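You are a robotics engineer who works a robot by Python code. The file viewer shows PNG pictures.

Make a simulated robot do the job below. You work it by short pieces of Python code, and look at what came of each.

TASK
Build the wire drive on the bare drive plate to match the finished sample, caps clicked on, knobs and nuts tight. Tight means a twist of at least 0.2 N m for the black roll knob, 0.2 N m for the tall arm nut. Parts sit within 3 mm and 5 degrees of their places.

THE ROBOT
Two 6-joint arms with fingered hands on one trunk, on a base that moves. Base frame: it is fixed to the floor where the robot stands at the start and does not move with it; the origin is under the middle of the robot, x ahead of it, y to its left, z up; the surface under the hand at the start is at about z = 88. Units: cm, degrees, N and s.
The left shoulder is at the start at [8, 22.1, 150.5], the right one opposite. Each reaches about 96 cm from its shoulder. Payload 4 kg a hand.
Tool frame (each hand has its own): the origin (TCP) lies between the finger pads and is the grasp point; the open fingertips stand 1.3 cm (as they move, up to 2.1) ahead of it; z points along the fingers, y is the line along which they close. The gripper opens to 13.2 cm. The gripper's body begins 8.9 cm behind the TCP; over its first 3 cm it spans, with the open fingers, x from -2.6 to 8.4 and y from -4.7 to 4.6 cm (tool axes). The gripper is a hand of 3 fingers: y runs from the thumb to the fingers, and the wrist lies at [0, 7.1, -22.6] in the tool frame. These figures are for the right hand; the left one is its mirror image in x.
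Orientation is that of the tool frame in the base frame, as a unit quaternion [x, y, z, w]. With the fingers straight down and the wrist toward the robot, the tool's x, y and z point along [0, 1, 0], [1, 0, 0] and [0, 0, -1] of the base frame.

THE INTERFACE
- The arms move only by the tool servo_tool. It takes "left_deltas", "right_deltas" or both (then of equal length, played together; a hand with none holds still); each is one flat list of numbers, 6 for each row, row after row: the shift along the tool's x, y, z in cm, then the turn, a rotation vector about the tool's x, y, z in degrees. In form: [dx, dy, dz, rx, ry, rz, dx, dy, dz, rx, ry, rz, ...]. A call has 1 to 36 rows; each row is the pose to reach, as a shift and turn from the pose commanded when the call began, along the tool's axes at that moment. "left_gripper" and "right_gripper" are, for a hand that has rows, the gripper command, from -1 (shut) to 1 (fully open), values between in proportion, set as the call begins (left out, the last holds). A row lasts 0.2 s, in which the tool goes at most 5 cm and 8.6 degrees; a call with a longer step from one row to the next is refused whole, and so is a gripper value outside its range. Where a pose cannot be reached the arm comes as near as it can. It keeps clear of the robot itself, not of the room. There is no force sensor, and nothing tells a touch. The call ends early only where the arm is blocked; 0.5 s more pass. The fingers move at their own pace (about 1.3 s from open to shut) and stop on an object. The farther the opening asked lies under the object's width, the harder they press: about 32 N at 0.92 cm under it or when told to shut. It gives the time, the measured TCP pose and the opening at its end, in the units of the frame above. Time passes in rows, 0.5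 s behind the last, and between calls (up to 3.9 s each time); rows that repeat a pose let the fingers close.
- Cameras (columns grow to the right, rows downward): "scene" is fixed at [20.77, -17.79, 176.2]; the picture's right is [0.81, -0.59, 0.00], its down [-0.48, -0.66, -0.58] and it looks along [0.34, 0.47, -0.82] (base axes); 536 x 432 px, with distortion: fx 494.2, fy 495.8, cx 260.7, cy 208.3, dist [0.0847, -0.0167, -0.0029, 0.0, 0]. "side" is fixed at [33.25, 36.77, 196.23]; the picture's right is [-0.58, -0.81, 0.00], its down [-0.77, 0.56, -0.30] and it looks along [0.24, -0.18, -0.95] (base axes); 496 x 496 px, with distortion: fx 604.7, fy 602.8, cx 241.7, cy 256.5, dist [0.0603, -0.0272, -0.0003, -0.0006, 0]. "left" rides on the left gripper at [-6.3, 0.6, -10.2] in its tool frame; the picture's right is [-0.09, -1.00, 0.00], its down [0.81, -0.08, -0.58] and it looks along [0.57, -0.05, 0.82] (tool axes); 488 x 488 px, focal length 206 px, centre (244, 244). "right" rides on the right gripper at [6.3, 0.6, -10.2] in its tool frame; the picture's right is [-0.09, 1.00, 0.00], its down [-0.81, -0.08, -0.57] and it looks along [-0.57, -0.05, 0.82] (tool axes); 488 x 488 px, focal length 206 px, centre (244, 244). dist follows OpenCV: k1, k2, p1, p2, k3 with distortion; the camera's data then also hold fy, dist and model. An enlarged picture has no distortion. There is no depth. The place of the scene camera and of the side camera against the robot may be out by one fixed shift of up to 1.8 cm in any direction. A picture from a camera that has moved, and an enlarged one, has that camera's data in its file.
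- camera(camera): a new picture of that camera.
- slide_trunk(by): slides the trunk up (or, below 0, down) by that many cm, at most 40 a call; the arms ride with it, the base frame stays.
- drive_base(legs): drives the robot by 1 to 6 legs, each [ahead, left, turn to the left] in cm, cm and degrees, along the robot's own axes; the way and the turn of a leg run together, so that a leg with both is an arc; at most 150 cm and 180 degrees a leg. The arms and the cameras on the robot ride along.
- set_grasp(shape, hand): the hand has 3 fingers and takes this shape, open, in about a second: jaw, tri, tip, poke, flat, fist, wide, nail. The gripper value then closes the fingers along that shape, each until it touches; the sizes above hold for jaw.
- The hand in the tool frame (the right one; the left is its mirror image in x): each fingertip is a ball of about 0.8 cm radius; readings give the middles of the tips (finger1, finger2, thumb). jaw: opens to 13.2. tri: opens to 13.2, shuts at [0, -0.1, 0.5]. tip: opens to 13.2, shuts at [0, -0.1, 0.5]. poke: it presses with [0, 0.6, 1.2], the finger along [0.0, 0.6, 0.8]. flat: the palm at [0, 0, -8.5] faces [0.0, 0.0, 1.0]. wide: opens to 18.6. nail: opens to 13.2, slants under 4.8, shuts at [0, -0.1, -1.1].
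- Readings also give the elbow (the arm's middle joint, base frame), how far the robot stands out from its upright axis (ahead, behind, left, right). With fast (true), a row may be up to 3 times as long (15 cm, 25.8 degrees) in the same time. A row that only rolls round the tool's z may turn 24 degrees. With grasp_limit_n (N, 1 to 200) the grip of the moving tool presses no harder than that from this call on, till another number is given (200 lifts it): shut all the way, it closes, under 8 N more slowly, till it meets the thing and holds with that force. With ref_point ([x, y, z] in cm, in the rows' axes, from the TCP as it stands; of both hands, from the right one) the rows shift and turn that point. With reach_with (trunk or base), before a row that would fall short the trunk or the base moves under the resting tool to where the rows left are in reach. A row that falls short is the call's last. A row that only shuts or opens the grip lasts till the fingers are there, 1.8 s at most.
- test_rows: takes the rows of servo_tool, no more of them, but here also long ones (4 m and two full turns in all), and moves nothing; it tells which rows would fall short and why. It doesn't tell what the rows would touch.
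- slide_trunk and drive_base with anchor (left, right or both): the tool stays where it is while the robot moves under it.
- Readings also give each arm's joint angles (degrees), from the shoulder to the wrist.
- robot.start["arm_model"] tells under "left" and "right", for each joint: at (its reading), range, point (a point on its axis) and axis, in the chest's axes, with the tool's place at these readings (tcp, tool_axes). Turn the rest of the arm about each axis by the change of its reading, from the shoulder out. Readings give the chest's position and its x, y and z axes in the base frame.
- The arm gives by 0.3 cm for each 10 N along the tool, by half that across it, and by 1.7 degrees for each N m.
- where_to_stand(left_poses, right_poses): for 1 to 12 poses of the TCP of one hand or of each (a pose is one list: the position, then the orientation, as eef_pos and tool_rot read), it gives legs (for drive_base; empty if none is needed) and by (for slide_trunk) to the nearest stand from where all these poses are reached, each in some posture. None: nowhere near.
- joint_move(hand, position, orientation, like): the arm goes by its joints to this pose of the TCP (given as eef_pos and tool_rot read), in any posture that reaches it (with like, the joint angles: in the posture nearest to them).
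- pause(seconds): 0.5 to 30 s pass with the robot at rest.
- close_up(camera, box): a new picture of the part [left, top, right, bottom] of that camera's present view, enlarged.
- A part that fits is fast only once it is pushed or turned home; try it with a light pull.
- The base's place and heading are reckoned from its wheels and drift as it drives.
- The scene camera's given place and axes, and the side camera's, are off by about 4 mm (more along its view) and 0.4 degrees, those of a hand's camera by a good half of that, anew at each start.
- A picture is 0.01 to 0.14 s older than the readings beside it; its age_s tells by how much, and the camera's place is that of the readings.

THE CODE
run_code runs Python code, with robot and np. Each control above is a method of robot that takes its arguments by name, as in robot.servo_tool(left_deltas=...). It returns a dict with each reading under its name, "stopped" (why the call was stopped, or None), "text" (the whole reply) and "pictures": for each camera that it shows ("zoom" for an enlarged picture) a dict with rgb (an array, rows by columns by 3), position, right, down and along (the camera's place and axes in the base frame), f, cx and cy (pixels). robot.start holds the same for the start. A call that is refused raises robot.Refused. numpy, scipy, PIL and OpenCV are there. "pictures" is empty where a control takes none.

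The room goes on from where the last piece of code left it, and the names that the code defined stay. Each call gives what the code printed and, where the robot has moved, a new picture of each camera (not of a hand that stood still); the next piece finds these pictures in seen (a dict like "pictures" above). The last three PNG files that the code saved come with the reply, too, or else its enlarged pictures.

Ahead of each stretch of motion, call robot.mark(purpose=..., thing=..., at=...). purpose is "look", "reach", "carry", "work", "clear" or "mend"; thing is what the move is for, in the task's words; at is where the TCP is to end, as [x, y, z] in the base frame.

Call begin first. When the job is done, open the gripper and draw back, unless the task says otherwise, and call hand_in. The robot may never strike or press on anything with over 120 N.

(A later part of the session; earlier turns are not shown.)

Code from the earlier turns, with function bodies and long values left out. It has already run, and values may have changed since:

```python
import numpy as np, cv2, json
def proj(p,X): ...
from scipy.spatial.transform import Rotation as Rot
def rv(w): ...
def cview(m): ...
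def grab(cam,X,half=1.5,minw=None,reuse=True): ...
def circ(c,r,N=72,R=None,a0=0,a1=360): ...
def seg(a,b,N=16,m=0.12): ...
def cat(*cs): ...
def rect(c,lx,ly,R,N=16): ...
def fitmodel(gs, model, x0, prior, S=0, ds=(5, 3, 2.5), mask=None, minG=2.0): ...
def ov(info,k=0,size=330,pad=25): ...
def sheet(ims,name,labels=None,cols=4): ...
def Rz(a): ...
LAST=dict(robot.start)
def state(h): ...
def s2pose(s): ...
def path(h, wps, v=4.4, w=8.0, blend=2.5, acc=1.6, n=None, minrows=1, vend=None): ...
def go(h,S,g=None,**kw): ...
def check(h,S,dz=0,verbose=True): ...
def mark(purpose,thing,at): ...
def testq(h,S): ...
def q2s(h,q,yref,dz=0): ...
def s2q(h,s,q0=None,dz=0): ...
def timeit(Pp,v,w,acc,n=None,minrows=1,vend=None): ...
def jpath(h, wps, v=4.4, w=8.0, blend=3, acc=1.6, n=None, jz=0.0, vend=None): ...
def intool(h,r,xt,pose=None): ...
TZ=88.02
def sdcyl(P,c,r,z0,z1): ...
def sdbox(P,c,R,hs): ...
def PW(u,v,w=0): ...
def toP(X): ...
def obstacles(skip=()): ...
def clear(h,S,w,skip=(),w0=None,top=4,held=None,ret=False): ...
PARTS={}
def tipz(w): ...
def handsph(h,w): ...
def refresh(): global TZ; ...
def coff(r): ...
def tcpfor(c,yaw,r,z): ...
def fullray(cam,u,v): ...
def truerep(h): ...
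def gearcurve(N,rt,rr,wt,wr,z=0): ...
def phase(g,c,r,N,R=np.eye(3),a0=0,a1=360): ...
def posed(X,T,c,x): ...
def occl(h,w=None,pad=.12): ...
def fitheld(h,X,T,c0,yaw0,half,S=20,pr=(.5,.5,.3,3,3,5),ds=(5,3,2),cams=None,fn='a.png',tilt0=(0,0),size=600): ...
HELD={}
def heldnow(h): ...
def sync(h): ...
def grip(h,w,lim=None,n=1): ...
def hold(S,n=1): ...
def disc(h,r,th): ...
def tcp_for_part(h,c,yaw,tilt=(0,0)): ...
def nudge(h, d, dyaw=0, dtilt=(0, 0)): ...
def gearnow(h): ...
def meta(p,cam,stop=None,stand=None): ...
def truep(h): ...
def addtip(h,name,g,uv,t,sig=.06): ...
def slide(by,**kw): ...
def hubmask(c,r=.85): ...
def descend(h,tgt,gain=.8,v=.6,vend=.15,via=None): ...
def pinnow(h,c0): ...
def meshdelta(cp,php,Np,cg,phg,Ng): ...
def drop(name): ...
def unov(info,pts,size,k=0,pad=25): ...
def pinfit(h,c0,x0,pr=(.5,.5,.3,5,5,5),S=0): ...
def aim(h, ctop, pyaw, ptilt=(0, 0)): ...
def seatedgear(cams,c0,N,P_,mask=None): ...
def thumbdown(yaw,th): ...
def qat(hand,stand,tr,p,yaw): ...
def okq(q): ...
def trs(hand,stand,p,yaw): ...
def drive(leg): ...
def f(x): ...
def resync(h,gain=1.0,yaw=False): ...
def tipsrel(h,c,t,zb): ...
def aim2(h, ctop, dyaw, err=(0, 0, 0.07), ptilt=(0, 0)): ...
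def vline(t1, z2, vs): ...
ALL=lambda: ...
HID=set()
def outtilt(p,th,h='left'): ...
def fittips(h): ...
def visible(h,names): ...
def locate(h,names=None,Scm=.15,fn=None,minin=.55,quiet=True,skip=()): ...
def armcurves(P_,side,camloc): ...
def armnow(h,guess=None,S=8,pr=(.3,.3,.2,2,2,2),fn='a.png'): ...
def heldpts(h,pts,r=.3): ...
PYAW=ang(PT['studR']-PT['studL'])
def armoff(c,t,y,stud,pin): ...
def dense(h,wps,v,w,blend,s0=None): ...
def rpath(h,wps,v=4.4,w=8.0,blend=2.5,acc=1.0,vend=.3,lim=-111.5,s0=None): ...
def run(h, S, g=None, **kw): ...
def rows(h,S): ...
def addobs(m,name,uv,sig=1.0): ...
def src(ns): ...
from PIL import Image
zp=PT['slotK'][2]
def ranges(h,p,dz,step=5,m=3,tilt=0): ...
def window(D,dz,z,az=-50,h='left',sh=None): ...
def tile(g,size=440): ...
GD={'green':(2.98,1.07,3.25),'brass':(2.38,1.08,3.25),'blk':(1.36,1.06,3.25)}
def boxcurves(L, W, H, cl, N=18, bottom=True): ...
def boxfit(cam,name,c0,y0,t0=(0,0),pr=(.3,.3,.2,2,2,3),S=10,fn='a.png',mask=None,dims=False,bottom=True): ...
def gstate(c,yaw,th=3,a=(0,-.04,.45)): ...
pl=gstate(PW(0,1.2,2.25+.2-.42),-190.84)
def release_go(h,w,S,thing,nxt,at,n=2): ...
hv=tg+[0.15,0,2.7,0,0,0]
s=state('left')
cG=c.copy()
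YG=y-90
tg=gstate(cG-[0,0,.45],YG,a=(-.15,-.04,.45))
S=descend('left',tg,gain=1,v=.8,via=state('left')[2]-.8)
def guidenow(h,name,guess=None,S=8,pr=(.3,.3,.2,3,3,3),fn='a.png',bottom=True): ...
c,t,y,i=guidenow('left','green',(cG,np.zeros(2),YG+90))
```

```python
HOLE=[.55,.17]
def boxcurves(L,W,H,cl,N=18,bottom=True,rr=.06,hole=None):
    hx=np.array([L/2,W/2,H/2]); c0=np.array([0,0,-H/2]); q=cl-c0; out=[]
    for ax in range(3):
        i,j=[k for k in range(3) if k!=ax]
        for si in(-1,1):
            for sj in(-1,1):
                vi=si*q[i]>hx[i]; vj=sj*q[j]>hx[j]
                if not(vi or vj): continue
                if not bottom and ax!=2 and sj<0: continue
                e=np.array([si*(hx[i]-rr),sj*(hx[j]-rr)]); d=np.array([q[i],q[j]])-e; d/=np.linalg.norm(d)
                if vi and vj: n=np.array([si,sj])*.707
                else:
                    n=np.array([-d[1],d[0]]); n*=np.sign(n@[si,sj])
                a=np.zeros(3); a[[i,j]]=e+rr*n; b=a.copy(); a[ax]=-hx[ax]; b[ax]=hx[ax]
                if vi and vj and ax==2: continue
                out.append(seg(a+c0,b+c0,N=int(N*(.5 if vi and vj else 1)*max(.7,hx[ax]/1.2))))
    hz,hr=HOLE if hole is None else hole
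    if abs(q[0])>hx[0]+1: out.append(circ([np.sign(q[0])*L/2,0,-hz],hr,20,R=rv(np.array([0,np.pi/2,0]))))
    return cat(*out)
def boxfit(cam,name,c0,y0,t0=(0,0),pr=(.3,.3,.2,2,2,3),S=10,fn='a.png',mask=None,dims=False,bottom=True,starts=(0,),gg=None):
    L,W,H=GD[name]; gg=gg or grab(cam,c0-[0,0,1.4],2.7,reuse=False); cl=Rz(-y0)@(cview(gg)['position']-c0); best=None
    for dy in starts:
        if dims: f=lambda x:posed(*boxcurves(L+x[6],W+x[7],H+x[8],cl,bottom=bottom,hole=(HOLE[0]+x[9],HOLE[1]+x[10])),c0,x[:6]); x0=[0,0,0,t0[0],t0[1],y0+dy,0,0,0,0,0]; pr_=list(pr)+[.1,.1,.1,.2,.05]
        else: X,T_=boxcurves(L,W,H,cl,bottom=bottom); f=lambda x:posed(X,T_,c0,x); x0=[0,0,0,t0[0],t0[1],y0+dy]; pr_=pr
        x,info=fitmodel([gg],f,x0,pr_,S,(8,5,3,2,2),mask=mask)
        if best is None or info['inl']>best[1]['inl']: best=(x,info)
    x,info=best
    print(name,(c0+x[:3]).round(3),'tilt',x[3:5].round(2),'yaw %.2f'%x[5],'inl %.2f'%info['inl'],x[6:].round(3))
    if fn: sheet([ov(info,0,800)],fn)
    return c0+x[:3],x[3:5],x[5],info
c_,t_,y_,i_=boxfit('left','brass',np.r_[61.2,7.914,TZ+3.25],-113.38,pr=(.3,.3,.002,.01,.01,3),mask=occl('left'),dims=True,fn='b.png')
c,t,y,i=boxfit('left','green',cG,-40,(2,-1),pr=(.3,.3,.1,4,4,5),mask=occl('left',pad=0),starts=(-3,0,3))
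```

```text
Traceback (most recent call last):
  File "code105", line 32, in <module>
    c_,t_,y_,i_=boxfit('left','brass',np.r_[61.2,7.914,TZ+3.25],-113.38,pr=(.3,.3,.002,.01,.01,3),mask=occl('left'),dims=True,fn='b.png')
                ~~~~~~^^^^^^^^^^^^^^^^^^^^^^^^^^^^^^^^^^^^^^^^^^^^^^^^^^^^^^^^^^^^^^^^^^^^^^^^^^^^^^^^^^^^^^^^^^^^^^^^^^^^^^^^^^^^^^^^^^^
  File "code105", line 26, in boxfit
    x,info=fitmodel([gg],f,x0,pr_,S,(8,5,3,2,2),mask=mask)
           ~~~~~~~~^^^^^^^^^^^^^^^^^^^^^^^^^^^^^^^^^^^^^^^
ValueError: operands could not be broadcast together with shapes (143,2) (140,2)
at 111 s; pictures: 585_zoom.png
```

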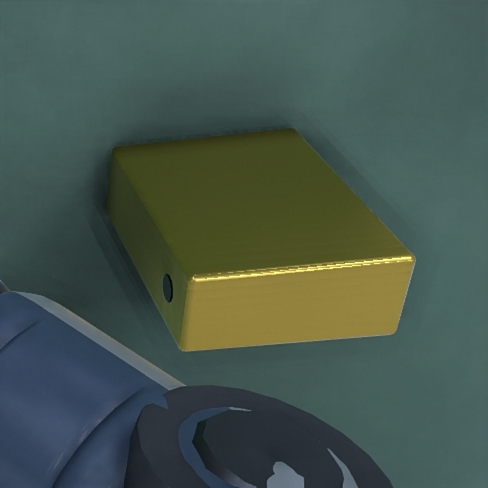

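```python
def boxcurves(L,W,H,cl,N=18,bottom=True,rr=.06,hole=None):
    hx=np.array([L/2,W/2,H/2]); c0=np.array([0,0,-H/2]); q=cl-c0; out=[]; NN=[20,12,24]; hv=np.array([round(L/2+.01,1),.55,1.6])
    for ax in range(3):
        i,j=[k for k in range(3) if k!=ax]
        for si in(-1,1):
            for sj in(-1,1):
                vi=si*q[i]>hv[i]; vj=sj*q[j]>hv[j]
                if not(vi or vj): continue
                if not bottom and ax!=2 and sj<0: continue
                e=np.array([si*(hx[i]-rr),sj*(hx[j]-rr)]); d=np.array([q[i],q[j]])-e; d/=np.linalg.norm(d)
                if vi and vj: n=np.array([si,sj])*.707
                else:
                    n=np.array([-d[1],d[0]]); n*=np.sign(n@[si,sj])
                a=np.zeros(3); a[[i,j]]=e+rr*n; b=a.copy(); a[ax]=-hx[ax]; b[ax]=hx[ax]
                if vi and vj and ax==2: continue
                out.append(seg(a+c0,b+c0,N=NN[ax]//(2 if vi and vj else 1)))
    hz,hr=HOLE if hole is None else hole
    if abs(q[0])>2.5: out.append(circ([np.sign(q[0])*L/2,0,-hz],hr,20,R=rv(np.array([0,np.pi/2,0]))))
    return cat(*out)
c_,t_,y_,i_=boxfit('left','brass',np.r_[61.2,7.914,TZ+3.25],-113.38,pr=(.3,.3,.002,.01,.01,3),mask=occl('left'),dims=True,fn='b.png')
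c,t,y,i=boxfit('left','green',cG,-40,(2,-1),pr=(.3,.3,.1,4,4,5),mask=occl('left',pad=0),starts=(-3,0,3))
```

```text
brass [61.198  7.947 91.218] tilt [ 0. -0.] yaw -113.45 inl 0.85 [ 0.019 -0.001  0.07   0.067  0.002]
green [56.886  2.67  91.456] tilt [ 1.68 -1.04] yaw -40.44 inl 0.70 []
at 111 s; pictures: b.png, a.png
```

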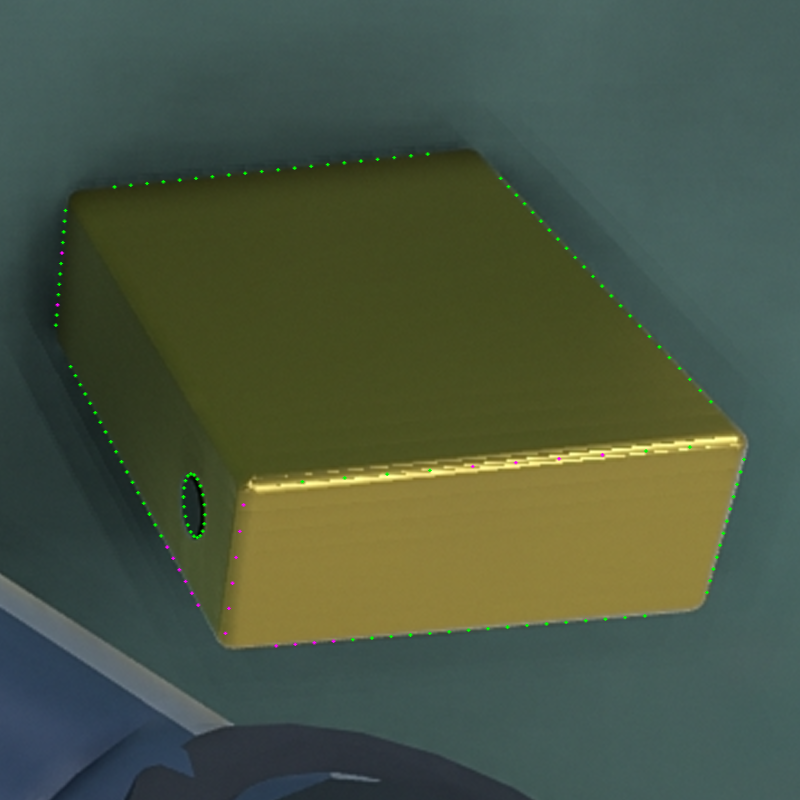

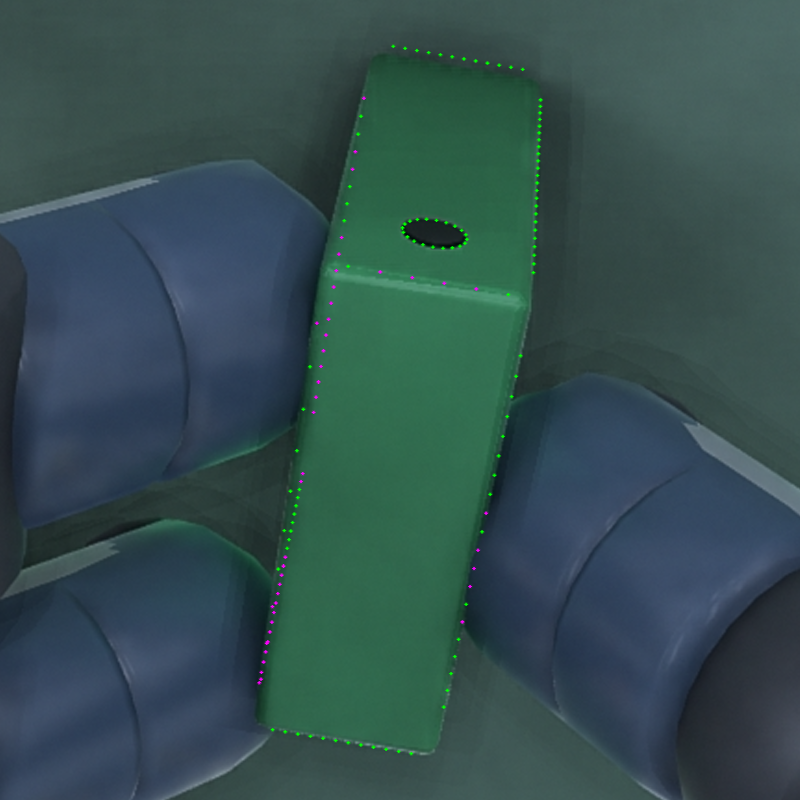

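```python
GD={'green':(3.0,1.08,3.26),'brass':(2.4,1.08,3.26),'blk':(1.4,1.08,3.26)}; HOLE=[.61,.172]
def guidenow(h,name,guess=None,S=8,pr=(.3,.3,.2,3,3,3),fn='a.png',bottom=True,starts=(0,)):
    c0,t0,y0=heldnow(h) if guess is None else guess
    c,t,y,info=boxfit(h,name,c0,y0,t0,pr,S,fn,mask=occl(h,pad=-.1),bottom=bottom,starts=starts)
    p,R=truep(h); Rp=rv(np.radians(np.r_[t,0]))@Rz(y); HELD[h]=(R.T@(c-p),R.T@Rp); b=c+Rp@[0,0,-3.26]
    print(' in tool',HELD[h][0].round(3),'rel',Rot.from_matrix(R.T@Rp@np.diag([1,-1,-1])).as_rotvec(degrees=True).round(2),'bottom',b.round(3),'plate uvw',toP(b).round(3),'tips',[(Rp.T@(p+R@np.array(a)-c)).round(2).tolist() for a in LAST[h+'_fingertips']])
    return c,t,y,info
c,t,y,i=guidenow('left','green',(np.r_[57.0,2.65,TZ+3.28],np.array([1.5,-1]),-40.4),pr=(.3,.3,.01,3,3,3),bottom=False,starts=(-1,0,1))
t1=aim2('left',PW(-7.6,1.17,3.26+1.5),PYAW-y,err=(-.1,-.03,.07)); print(t1.round(2))
s=state('left'); S=rpath('left',[np.r_[s[:2],s[2]+3.2,s[3:]],np.r_[56,12,t1[2]+1.0,(s[3:]+t1[3:])/2],np.r_[t1[:2],t1[2]+.8,t1[3:]],t1],acc=.8,blend=2)
print(S.round(2)); check('left',S)
gpts=lambda n:[[sx*(GD[n][0]/2-.3),sy*.24,z] for sx in(-1,0,1) for sy in(-1,1) for z in(-2.96,-2,-1)]
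clear('left',S,.77,held=heldpts('left',gpts('green')))
```

```text
green [56.987  2.592 91.253] tilt [ 1.42 -1.7 ] yaw -40.91 inl 0.69 []
 in tool [-0.205  0.059 -0.091] rel [5.01 0.35 3.96] bottom [57.084  2.673 87.996] plate uvw [ 4.979 11.056 -1.563] tips [[-0.87, -1.12, -0.52], [1.44, -1.03, -0.53], [0.09, 1.25, -0.46]]
[  49.87   16.71   94.15 -186.88    1.11    4.9 ]
[[  57.35    2.56   91.69 -126.9    -2.4     1.8 ]
 [  57.35    2.57   93.01 -126.92   -2.39    1.8 ]
 [  57.22    3.43   94.4  -129.64   -2.24    1.94]
 [  56.99    5.06   94.55 -134.83   -1.93    2.21]
 [  56.7     7.12   94.73 -141.38   -1.55    2.55]
 [  56.39    9.23   94.91 -148.09   -1.16    2.9 ]
 [  56.11   11.17   95.08 -154.29   -0.79    3.22]
 [  55.37   12.48   95.13 -159.96   -0.46    3.51]
 [  54.32   13.29   95.1  -165.11   -0.16    3.77]
 [  53.37   14.02   95.06 -169.73    0.11    4.01]
 [  52.53   14.66   95.04 -173.84    0.35    4.23]
 [  51.8    15.22   95.01 -177.42    0.56    4.41]
 [  51.17   15.7    94.99 -180.49    0.74    4.57]
 [  50.65   16.1    94.98 -183.03    0.89    4.7 ]
 [  50.24   16.42   94.96 -185.05    1.01    4.8 ]
 [  49.93   16.66   94.91 -186.54    1.09    4.88]
 [  49.87   16.71   94.4  -186.88    1.11    4.9 ]
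 [  49.87   16.71   94.15 -186.88    1.11    4.9 ]]
rows 18 ikerr 0.01 margin 22.0 qmin [ -49.   -9.    0.   46.  -37.  -93. -132.] qmax [-43.  28.   0. 100. -26. -66. -66.] qend [ -43.   -9.    0.   99.  -26.  -66. -131.]
clear [(0.18, 'studL', (12, 56)), (0.51, 'arm1', (17, 56)), (0.54, 'table', (0, 53)), (0.95, 'pinL', (11, 59))]
at 111 s; pictures: a.png
```

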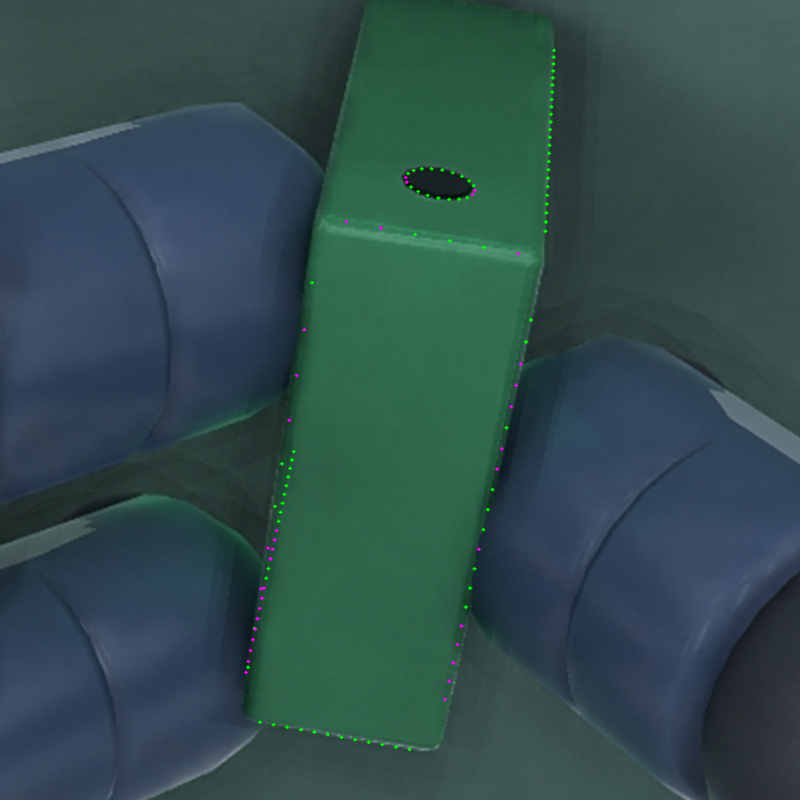

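```python
def boxcurves(L,W,H,cl,N=18,bottom=True,rr=.06,hole=None):
    hx=np.array([L/2,W/2,H/2]); c0=np.array([0,0,-H/2]); q=cl-c0; out=[]; NN=[20,14,24]; hv=np.array([round(L/2+.01,1),.55,1.6])+1.3
    for ax in range(3):
        i,j=[k for k in range(3) if k!=ax]
        for si in(-1,1):
            for sj in(-1,1):
                vi=si*q[i]>hv[i]; vj=sj*q[j]>hv[j]
                if not(vi or vj): continue
                if not bottom and ax!=2 and sj<0: continue
                e=np.array([si*(hx[i]-rr),sj*(hx[j]-rr)]); d=np.array([q[i],q[j]])-e; d/=np.linalg.norm(d)
                if vi and vj: continue
                n=np.array([-d[1],d[0]]); n*=np.sign(n@[si,sj])
                a=np.zeros(3); a[[i,j]]=e+rr*n; b=a.copy(); a[ax]=-hx[ax]; b[ax]=hx[ax]
                out.append(seg(a+c0,b+c0,N=NN[ax]))
    hz,hr=HOLE if hole is None else hole
    if abs(q[0])>2.5: out.append(circ([np.sign(q[0])*L/2,0,-hz],hr,20,R=rv(np.array([0,np.pi/2,0]))))
    return cat(*out)
S=rpath('left',[np.r_[s[:2],s[2]+3.6,s[3:]],np.r_[55,12.5,zp+6.9,(s[3:]*.35+t1[3:]*.65)],np.r_[t1[:2],zp+6.9,t1[3:]],t1],acc=.8,blend=1.6)
print(S.round(2)); clear('left',S,.77,held=heldpts('left',gpts('green')))
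mark('carry','green wire guide',np.r_[t1[:2],zp+2.4])
run('left',hold(S)); locate('left'); c,t,y,i=guidenow('left','green',starts=(-1,0,1))
```

```text
[[  57.35    2.56   91.66 -126.9    -2.4     1.8 ]
 [  57.35    2.56   92.91 -126.9    -2.4     1.8 ]
 [  57.25    2.97   94.69 -128.5    -2.3     1.89]
 [  56.96    4.21   95.02 -133.37   -2.02    2.14]
 [  56.59    5.79   95.29 -139.54   -1.66    2.46]
 [  56.18    7.51   95.59 -146.31   -1.26    2.8 ]
 [  55.8     9.12   95.87 -152.61   -0.89    3.13]
 [  55.45   10.6    96.13 -158.42   -0.55    3.43]
 [  55.12   11.95   96.36 -163.74   -0.24    3.7 ]
 [  54.34   13.04   96.46 -168.57    0.04    3.95]
 [  53.28   13.91   96.46 -172.92    0.3     4.18]
 [  52.34   14.68   96.46 -176.77    0.52    4.38]
 [  51.51   15.36   96.46 -180.14    0.72    4.55]
 [  50.81   15.93   96.46 -183.01    0.89    4.7 ]
 [  50.23   16.41   96.43 -185.4     1.03    4.82]
 [  49.88   16.69   95.67 -186.81    1.11    4.89]
 [  49.87   16.71   94.9  -186.88    1.11    4.9 ]
 [  49.87   16.71   94.39 -186.88    1.11    4.9 ]
 [  49.87   16.71   94.15 -186.88    1.11    4.9 ]]
clear [(0.51, 'arm1', (18, 56)), (0.51, 'table', (0, 53)), (0.81, 'studL', (18, 44)), (0.99, 'pinL', (18, 68))]
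left t 115.6 pos [49.74 16.66 94.33] yaw -187.05 tilt [1.29 4.81] | err [-0.13 -0.05  0.18] -0.17 [ 0.17 -0.09] w 0.65 tips [[-1.17, 1.05, 0.49], [1.16, 1.14, 0.52], [0.07, -1.22, 0.37]] q [-44.1, -8.8, 0.0, 99.5, -26.4, -66.7, -130.8] chest 158.36
seen ['slotK', 'slotB', 'studL', 'studR', 'pinR', 'nut1', 'orange1'] bad []
true [49.775 16.707 94.33 ] yaw -187.01 tilt [1.38 4.8 ] true-cmd [-0.092  0.001  0.18 ] TZ 87.965
green [49.813 16.912 94.414] tilt [1.26 1.01] yaw -99.95 inl 0.86 []
 in tool [-0.209 -0.006 -0.082] rel [ 3.76 -0.43  2.89] bottom [49.756 16.984 91.156] plate uvw [-7.696  1.166  1.601] tips [[-0.9, -1.14, -0.51], [1.43, -1.11, -0.52], [0.22, 1.19, -0.53]]
at 116 s; pictures: scene, left, side, a.png
```

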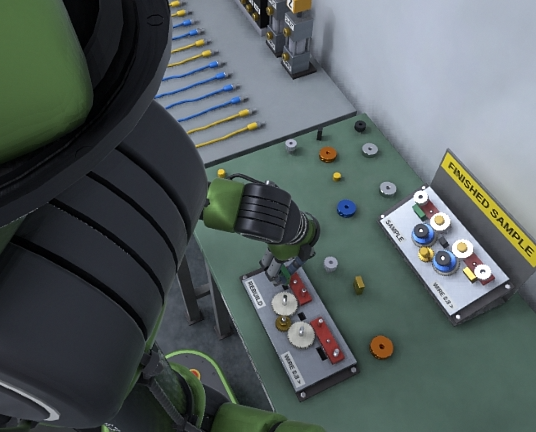

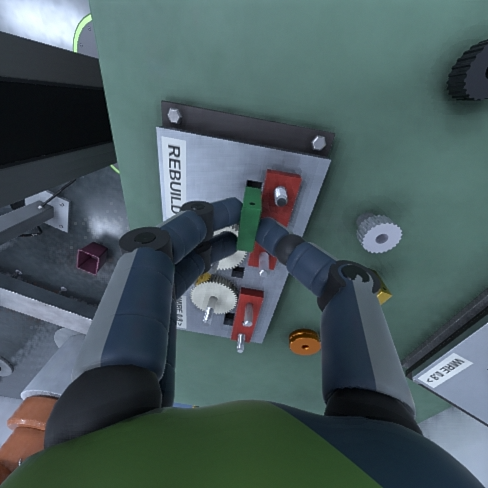

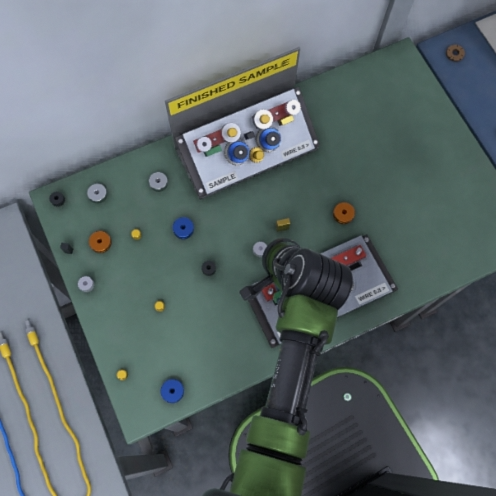

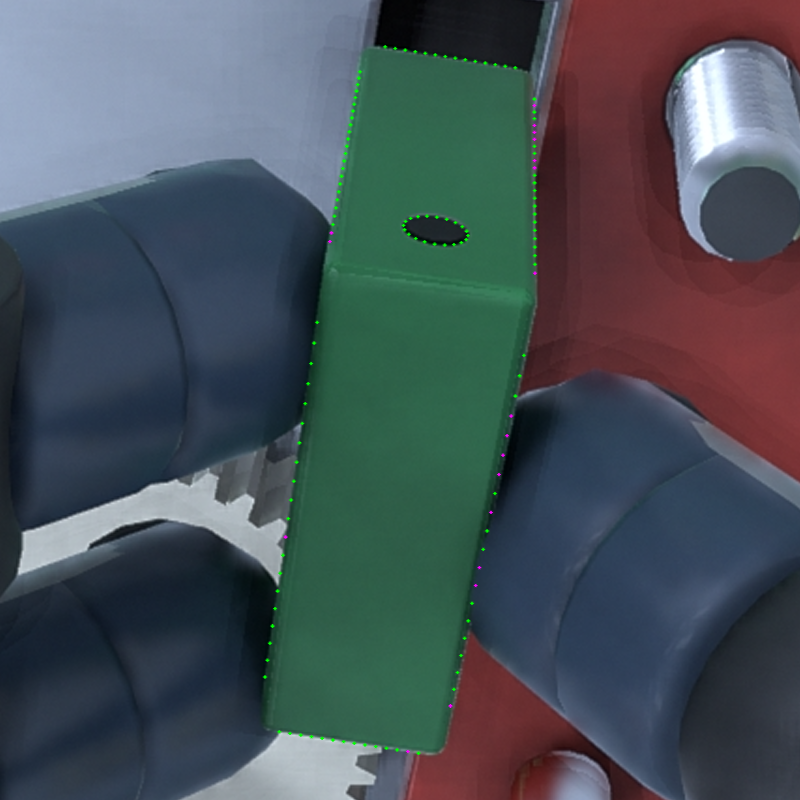

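```python
t1=aim('left',PW(-7.6,1.18,3.26+.22),PYAW); s=state('left'); print(s.round(3),t1.round(3))
S=path('left',[np.r_[t1[:2],s[2]-.4,t1[3:]],t1],v=.5,acc=.3,vend=.12,blend=.2); print(S.round(2)); clear('left',S,.7)
go('left',hold(S)); locate('left'); c,t,y,i=guidenow('left','green',starts=(0,))
def slotview(h,slot,L,fn='b.png',half=2.2):
    g=grab(h,PW(slot,1.2,0)+(Rz(PYAW)@[-.6,0,0]),half,reuse=False); v=cview(g); im=np.ascontiguousarray(np.asarray(g['rgb']).astype('uint8')); k=900/im.shape[0]
    im=cv2.resize(im,None,fx=k,fy=k,interpolation=cv2.INTER_CUBIC)
    for u in proj(v,rect(PW(slot,1.2,0),L,1.17,Rz(PYAW),N=14)[0]): cv2.circle(im,(int((u[0]+.5)*k),int((u[1]+.5)*k)),1,(255,255,0),-1)
    Image.fromarray(im).save(fn)
slotview('left',-7.6,3.08)
```

```text
[  49.867   16.706   94.151 -186.875    1.117    4.898] [  49.803   16.679   92.775 -187.811   -0.078    3.889]
[[  49.83   16.69   93.91 -187.43    0.4     4.29]
 [  49.8    16.68   93.48 -187.81   -0.08    3.89]
 [  49.8    16.68   93.13 -187.81   -0.08    3.89]
 [  49.8    16.68   92.9  -187.81   -0.08    3.89]
 [  49.8    16.68   92.77 -187.81   -0.08    3.89]]
clear [(0.25, 'studL', (4, 43)), (0.79, 'pinL', (4, 44)), (0.88, 'arm1', (4, 44)), (1.08, 'gear1', (4, 14))]
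left t 116.8 pos [49.68 16.66 92.89] yaw -187.86 tilt [0.14 4.07] | err [-0.13 -0.02  0.11] -0.05 [0.21 0.18] w 0.65 tips [[-1.17, 1.05, 0.49], [1.16, 1.14, 0.52], [0.07, -1.22, 0.37]] q [-44.0, -9.7, 0.0, 97.9, -26.7, -62.8, -129.6] chest 158.36
seen ['slotK', 'slotB', 'shaftL', 'shaftR', 'shaftP', 'studL', 'studR', 'pinR', 'nut1', 'orange1'] bad []
true [49.672 16.748 92.972] yaw -187.74 tilt [0.17 4.01] true-cmd [-0.131  0.07   0.197] TZ 87.963
green [49.712 16.949 93.039] tilt [0.03 0.22] yaw -100.49 inl 0.90 []
 in tool [-0.204 -0.008 -0.07 ] rel [ 3.77 -0.46  2.75] bottom [49.7   16.95  89.779] plate uvw [-7.653  1.117  0.227] tips [[-0.91, -1.14, -0.5], [1.42, -1.12, -0.5], [0.22, 1.19, -0.52]]
at 117 s; pictures: scene, left, side, a.png, b.png
```

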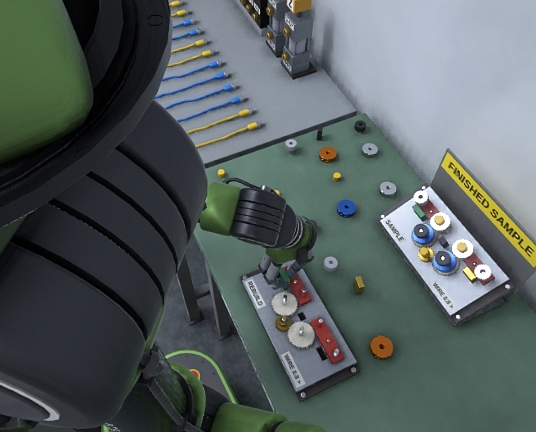

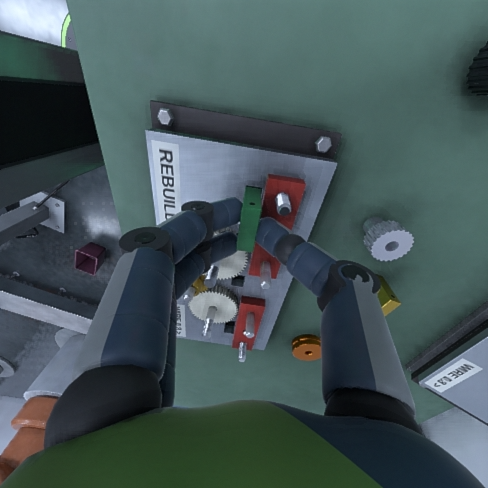

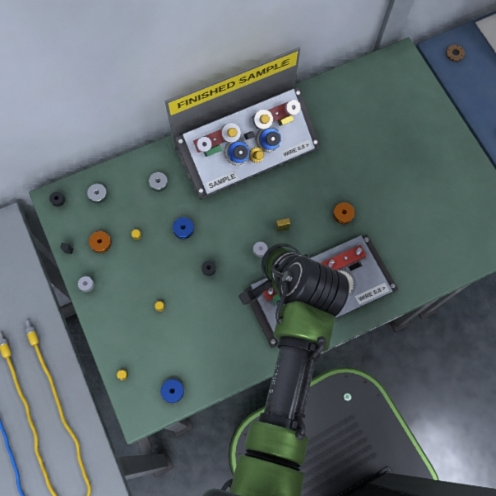

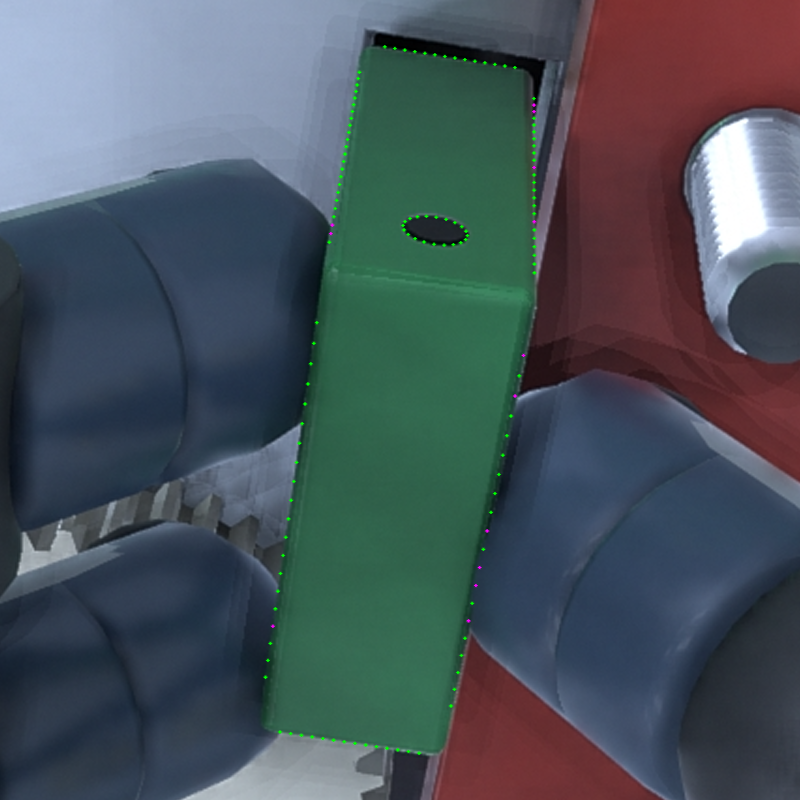

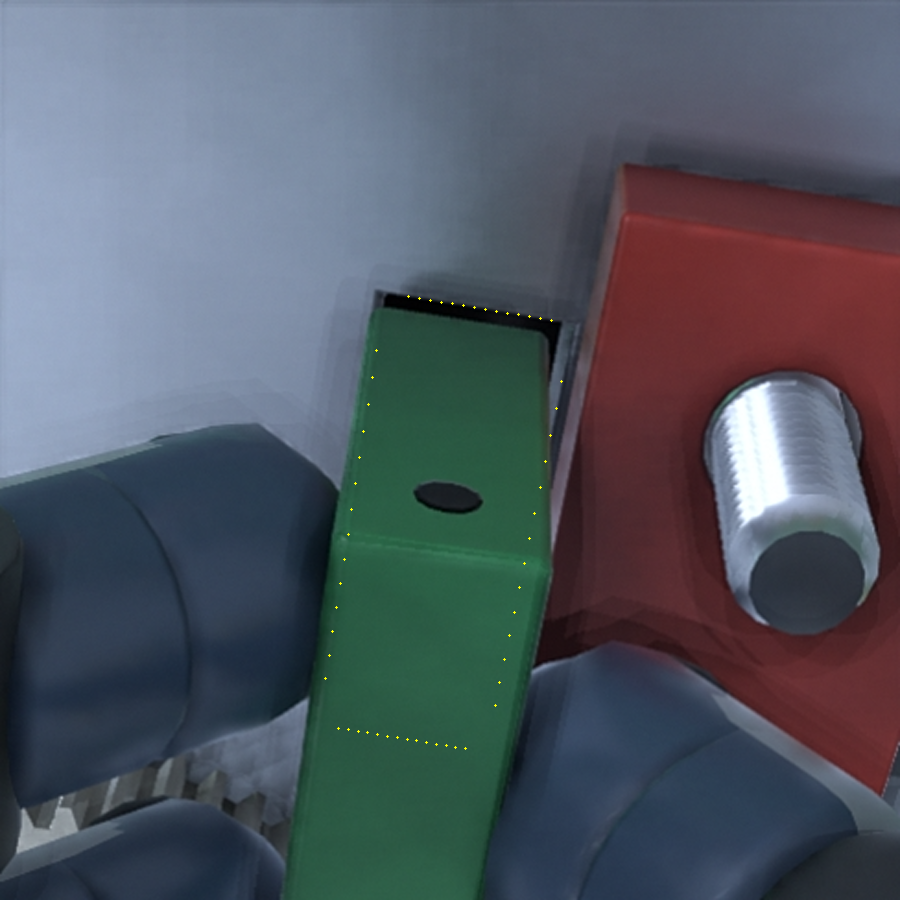

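```python
def uv(du,dv,dz=0): return Rz(PYAW)@np.array([du,dv,0.])+[0,0,dz]
t1=nudge('left',uv(.06,.085,-.05),dyaw=-.25); S=np.vstack([t1,vline(t1,t1[2]-.55,[.1,.15,.2])]); print(S.round(2))
go('left',hold(S)); locate('left'); c,t,y,i=guidenow('left','green',bottom=False); slotview('left',-7.6,3.08)
```

```text
[[  49.87   16.6    92.73 -188.06   -0.08    3.89]
 [  49.87   16.6    92.63 -188.06   -0.08    3.89]
 [  49.87   16.6    92.48 -188.06   -0.08    3.89]
 [  49.87   16.6    92.31 -188.06   -0.08    3.89]
 [  49.87   16.6    92.19 -188.06   -0.08    3.89]
 [  49.87   16.6    92.18 -188.06   -0.08    3.89]]
left t 118.3 pos [49.72 16.62 92.27] yaw -188.34 tilt [-0.04  3.6 ] | err [-0.16  0.02  0.09] -0.28 [ 0.03 -0.29] w 0.64 tips [[-1.17, 1.05, 0.49], [1.16, 1.14, 0.52], [0.07, -1.22, 0.37]] q [-44.2, -9.6, 0.0, 96.7, -27.1, -61.3, -129.2] chest 158.36
seen ['slotK', 'slotB', 'shaftL', 'shaftP', 'studL', 'studR', 'pinR', 'nut1', 'orange1'] bad []
true [49.71  16.63  92.289] yaw -188.23 tilt [-0.06  3.65] true-cmd [-0.163  0.027  0.114] TZ 87.960
green [49.759 16.859 92.431] tilt [1.11 0.08] yaw -100.94 inl 0.85 []
 in tool [-0.232 -0.006 -0.145] rel [ 3.32 -1.75  2.67] bottom [49.754 16.922 89.172] plate uvw [-7.633  1.175 -0.377] tips [[-0.87, -1.13, -0.6], [1.46, -1.11, -0.56], [0.26, 1.2, -0.58]]
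at 118 s; pictures: scene, left, side, a.png, b.png
```

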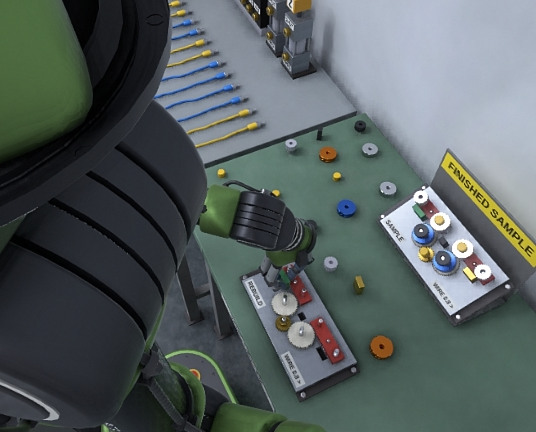

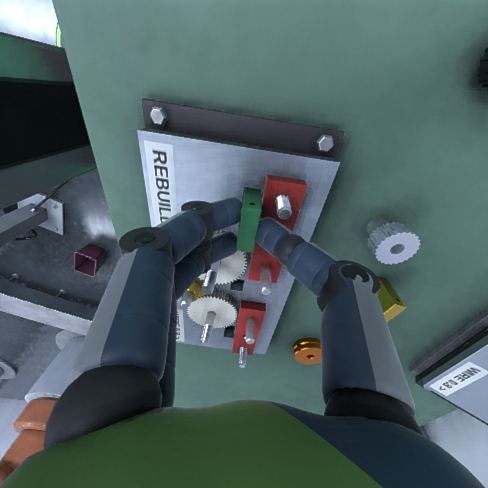

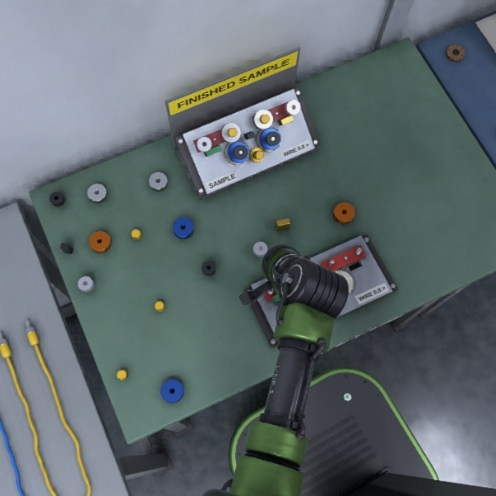

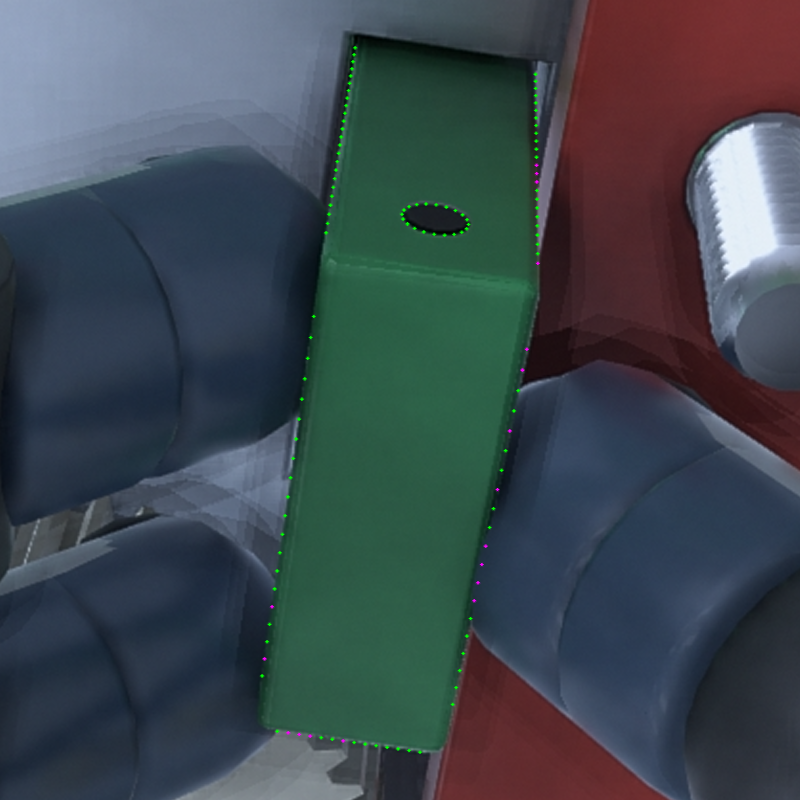

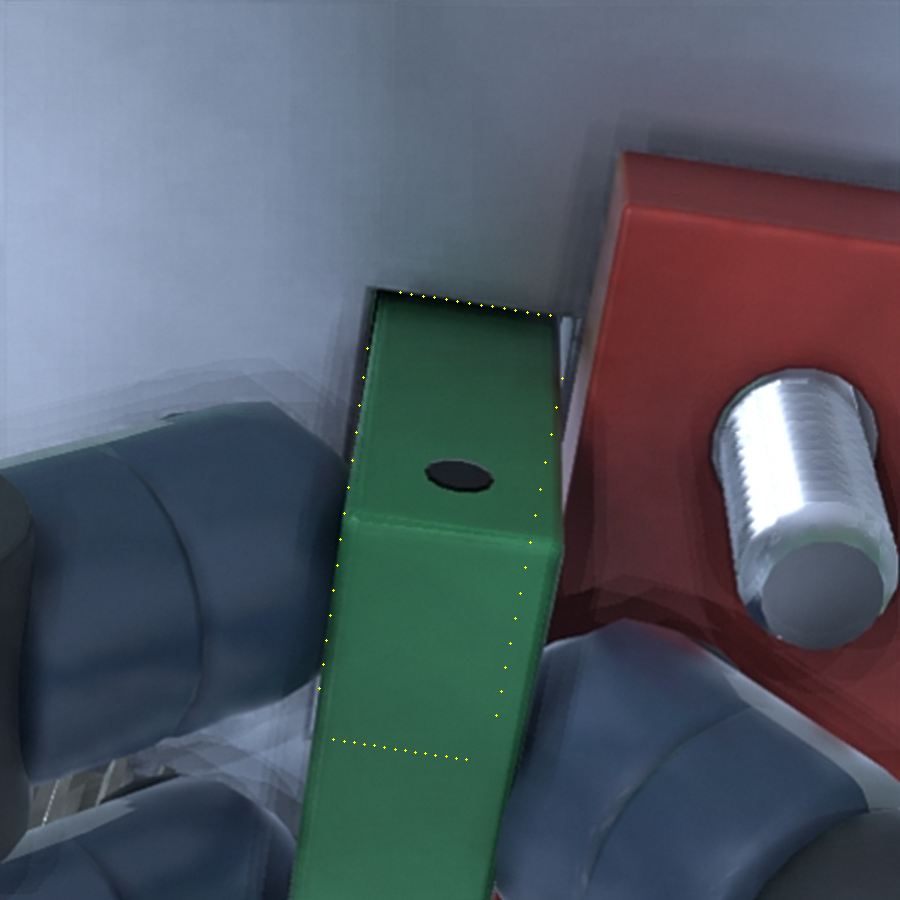

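```python
t1=state('left'); S=vline(t1,t1[2]-.36,[.15,.15]); off=np.r_[truep('left')[0]-t1[:3],0,0,0]
clear('left',S+off,.7); clear('left',S[-1:]+off,1.6)
go('left',S)
PARTS['green']=dict(c=PW(-7.6,1.2,-1),yaw=PYAW); HID.add('slotG')
cBr=np.r_[61.2,7.93,TZ+3.26]; YBr=-113.42-90
tg=gstate(cBr-[0,0,.42],YBr,a=(.03,-.04,.45)); hv=tg+[0.12,0,2.6,0,0,0]; s=state('left')
S=rpath('left',[np.r_[s[:2],zp+5.0,s[3:]],np.r_[(s[:2]+hv[:2])/2,zp+5.3,(s[3:]+hv[3:])/2],hv],acc=.8,blend=1.3); print(S.round(2)); clear('left',S+off,1.6,top=6); check('left',S)
```

```text
clear [(0.03, 'arm1', (2, 44)), (0.18, 'pinL', (2, 44)), (0.25, 'studL', (0, 42)), (0.26, 'gear1', (2, 14))]
clear [(0.0, 'arm1', (0, 44)), (0.03, 'pinL', (0, 44)), (0.24, 'gear1', (0, 14)), (0.28, 'studL', (0, 43))]
left t 119.2 pos [49.89 16.59 92.11] yaw -188.18 tilt [0.03 3.51] | err [ 0.01 -0.01  0.29] -0.12 [ 0.1  -0.38] w 0.65 tips [[-1.17, 1.08, 0.48], [1.16, 1.14, 0.52], [0.07, -1.22, 0.37]] q [-44.1, -9.5, 0.0, 96.2, -27.3, -60.8, -129.0] chest 158.39
[[  49.87   16.6    92.38 -188.06   -0.08    3.89]
 [  49.91   16.57   93.71 -188.11   -0.07    3.89]
 [  51.25   15.56   94.63 -189.91    0.08    3.75]
 [  53.28   14.03   94.74 -192.64    0.3     3.55]
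 [  55.1    12.66   94.82 -195.08    0.5     3.37]
 [  56.68   11.46   94.67 -197.2     0.68    3.21]
 [  58.03   10.45   94.43 -199.01    0.83    3.08]
 [  59.14    9.6    94.23 -200.5     0.95    2.97]
 [  60.03    8.93   94.08 -201.69    1.05    2.88]
 [  60.69    8.44   93.96 -202.58    1.12    2.82]
 [  61.12    8.11   93.89 -203.15    1.17    2.77]
 [  61.32    7.96   93.85 -203.42    1.19    2.75]]
clear [(0.21, 'green', (0, 44)), (0.28, 'studL', (0, 43)), (0.44, 'pinL', (0, 44)), (0.56, 'arm1', (0, 44)), (0.78, 'gear1', (0, 14)), (1.48, 'brass', (9, 44))]
rows 12 ikerr 0.01 margin 19.1 qmin [ -43.   -9.    0.   75.  -26.  -63. -153.] qmax [ -38.   11.    0.   98.  -16.  -53. -130.] qend [ -38.   11.    0.   75.  -16.  -53. -153.]
at 119 s; pictures: scene, side
```

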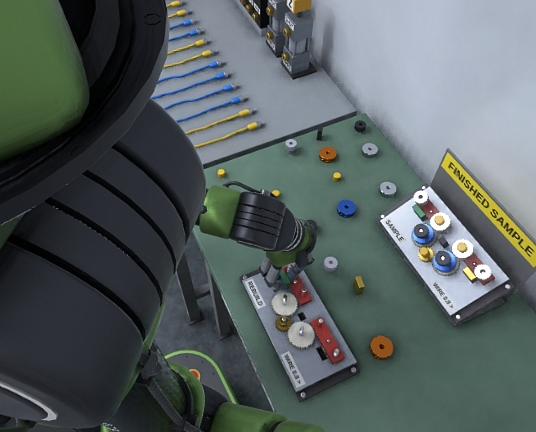

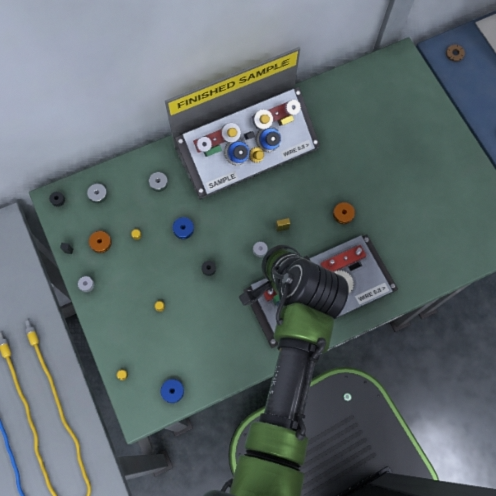

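```python
locate('left'); c,t,y,i=guidenow('left','green',bottom=False)
p,R=truep('left'); print([toP(p+R@np.array(a)).round(2) for a in LAST['left_fingertips']])
```

```text
seen ['slotK', 'slotB', 'shaftL', 'shaftR', 'shaftP', 'studL', 'studR', 'nut1', 'orange1'] bad []
true [49.747 16.616 92.135] yaw -188.21 tilt [-0.06  3.51] true-cmd [-0.124  0.012  0.32 ] TZ 87.958
green [49.771 16.847 92.284] tilt [ 1.28 -0.16] yaw -101.06 inl 0.84 []
 in tool [-0.231  0.019 -0.149] rel [ 3.4  -1.94  2.8 ] bottom [49.78  16.92  89.024] plate uvw [-7.636  1.2   -0.524] tips [[-0.86, -1.14, -0.59], [1.47, -1.09, -0.56], [0.26, 1.22, -0.58]]
[array([-8.44,  0.07,  2.16]), array([-6.11,  0.11,  2.15]), array([-7.31,  2.42,  2.14])]
at 119 s; pictures: a.png
```

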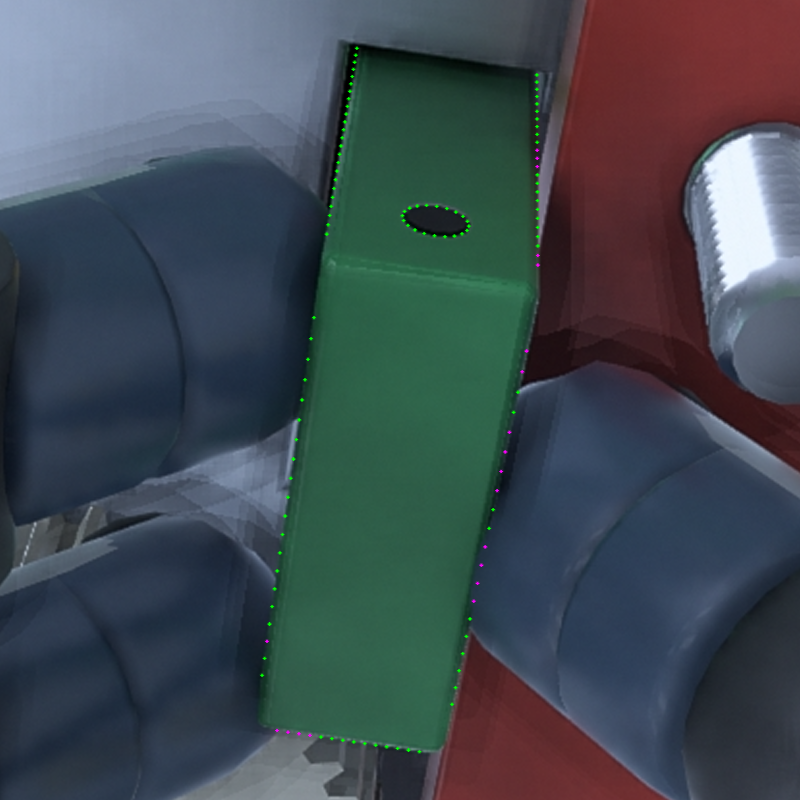

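```python
mark('clear','green wire guide',state('left')[:3]); grip('left',1.5,200,n=2)
locate('left'); c,t,y,i=boxfit('left','green',PW(-7.6,1.2,2.4),PYAW,pr=(.05,.05,.4,1,1,1),S=25,mask=occl('left',pad=-.1),bottom=False); print(toP(c))
```

```text
left t 120.8 pos [49.66 16.54 92.04] yaw -188.18 tilt [-0.06  3.44] | err [-0.21 -0.06  0.22] -0.12 [ 0.02 -0.46] w 1.41 tips [[-1.21, 1.51, 0.61], [1.23, 1.53, 0.53], [-0.06, -1.5, 0.29]] q [-44.2, -9.5, 0.0, 96.2, -27.3, -60.8, -128.9] chest 158.39
seen ['slotK', 'slotB', 'shaftL', 'shaftR', 'shaftP', 'studL', 'studR', 'nut1', 'orange1'] bad []
true [49.719 16.549 92.091] yaw -188.21 tilt [-0.12  3.45] true-cmd [-0.153 -0.053  0.275] TZ 87.958
green [49.798 16.876 91.941] tilt [1.13 0.39] yaw -100.92 inl 0.74 []
[-7.59516577  1.22775138  2.39299991]
at 121 s; pictures: scene, left, side, a.png
```

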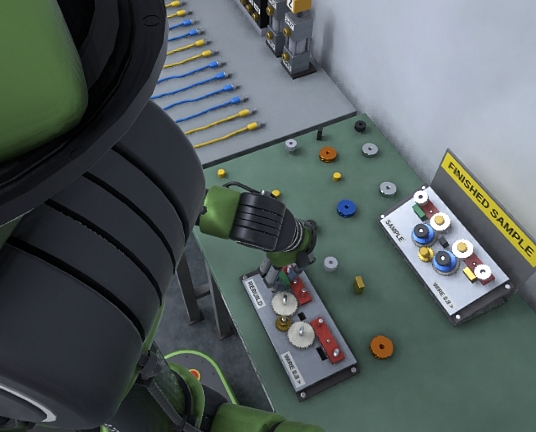

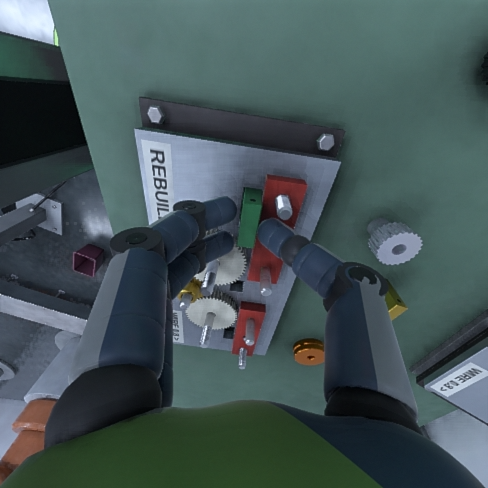

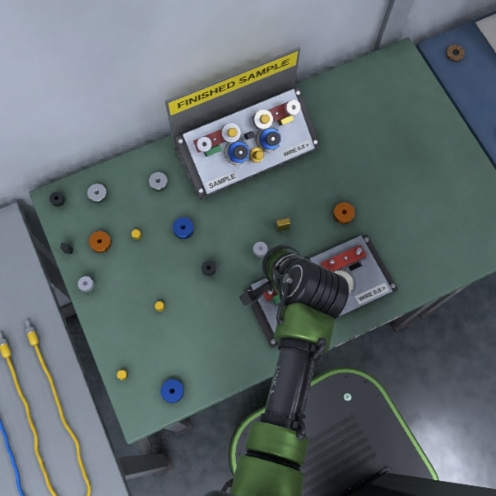

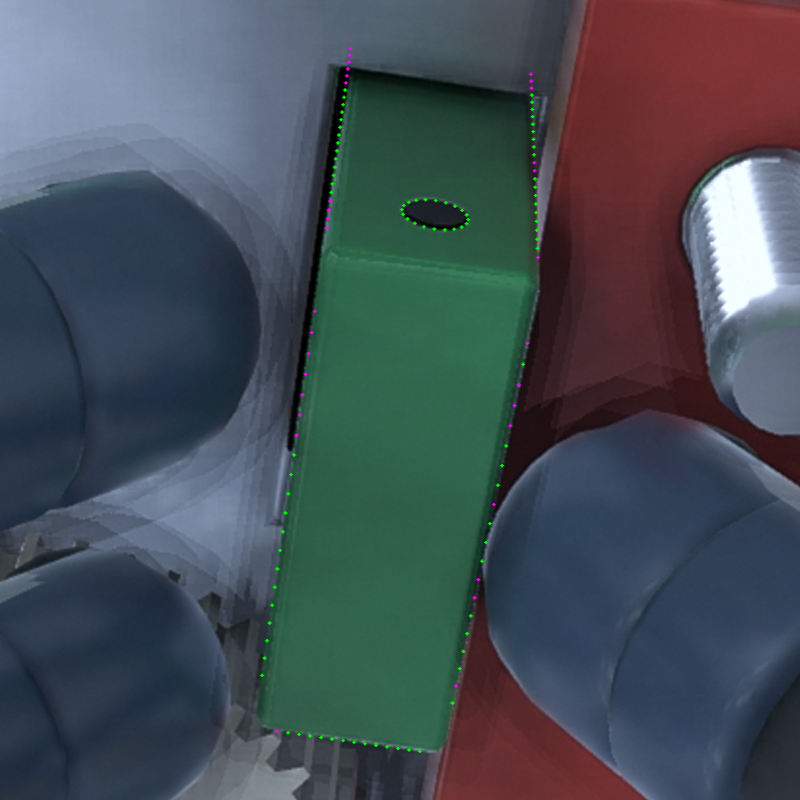

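```python
HELD.pop('left',None)
S=rpath('left',[np.r_[s[:2],zp+5.0,s[3:]],np.r_[(s[:2]+hv[:2])/2,zp+5.3,(s[3:]+hv[3:])/2],hv],acc=.7,blend=1.3)
mark('reach','brass wire guide',tg[:3]); run('left',hold(S)); locate('left')
c,t,y,i=boxfit('left','brass',cBr,-113.42,pr=(.3,.3,.002,.01,.01,3),mask=occl('left'),bottom=False)
```

```text
left t 123.9 pos [61.12  7.84 93.97] yaw -203.32 tilt [1.34 2.81] | err [-0.19 -0.12  0.12] 0.10 [0.15 0.05] w 1.4 tips [[-1.21, 1.57, 0.67], [1.23, 1.53, 0.53], [-0.02, -1.7, 0.39]] q [-38.5, 10.7, 0.0, 76.7, -16.5, -53.7, -152.1] chest 158.3
seen ['shaftP', 'studL', 'pinL', 'nut1', 'orange1', 'brass'] bad []
true [61.189  7.93  93.984] yaw -203.34 tilt [1.38 2.82] true-cmd [-0.129 -0.035  0.134] TZ 87.958
brass [61.169  7.923 91.22 ] tilt [0. 0.] yaw -113.13 inl 0.87 []
at 124 s; pictures: scene, left, side, a.png
```

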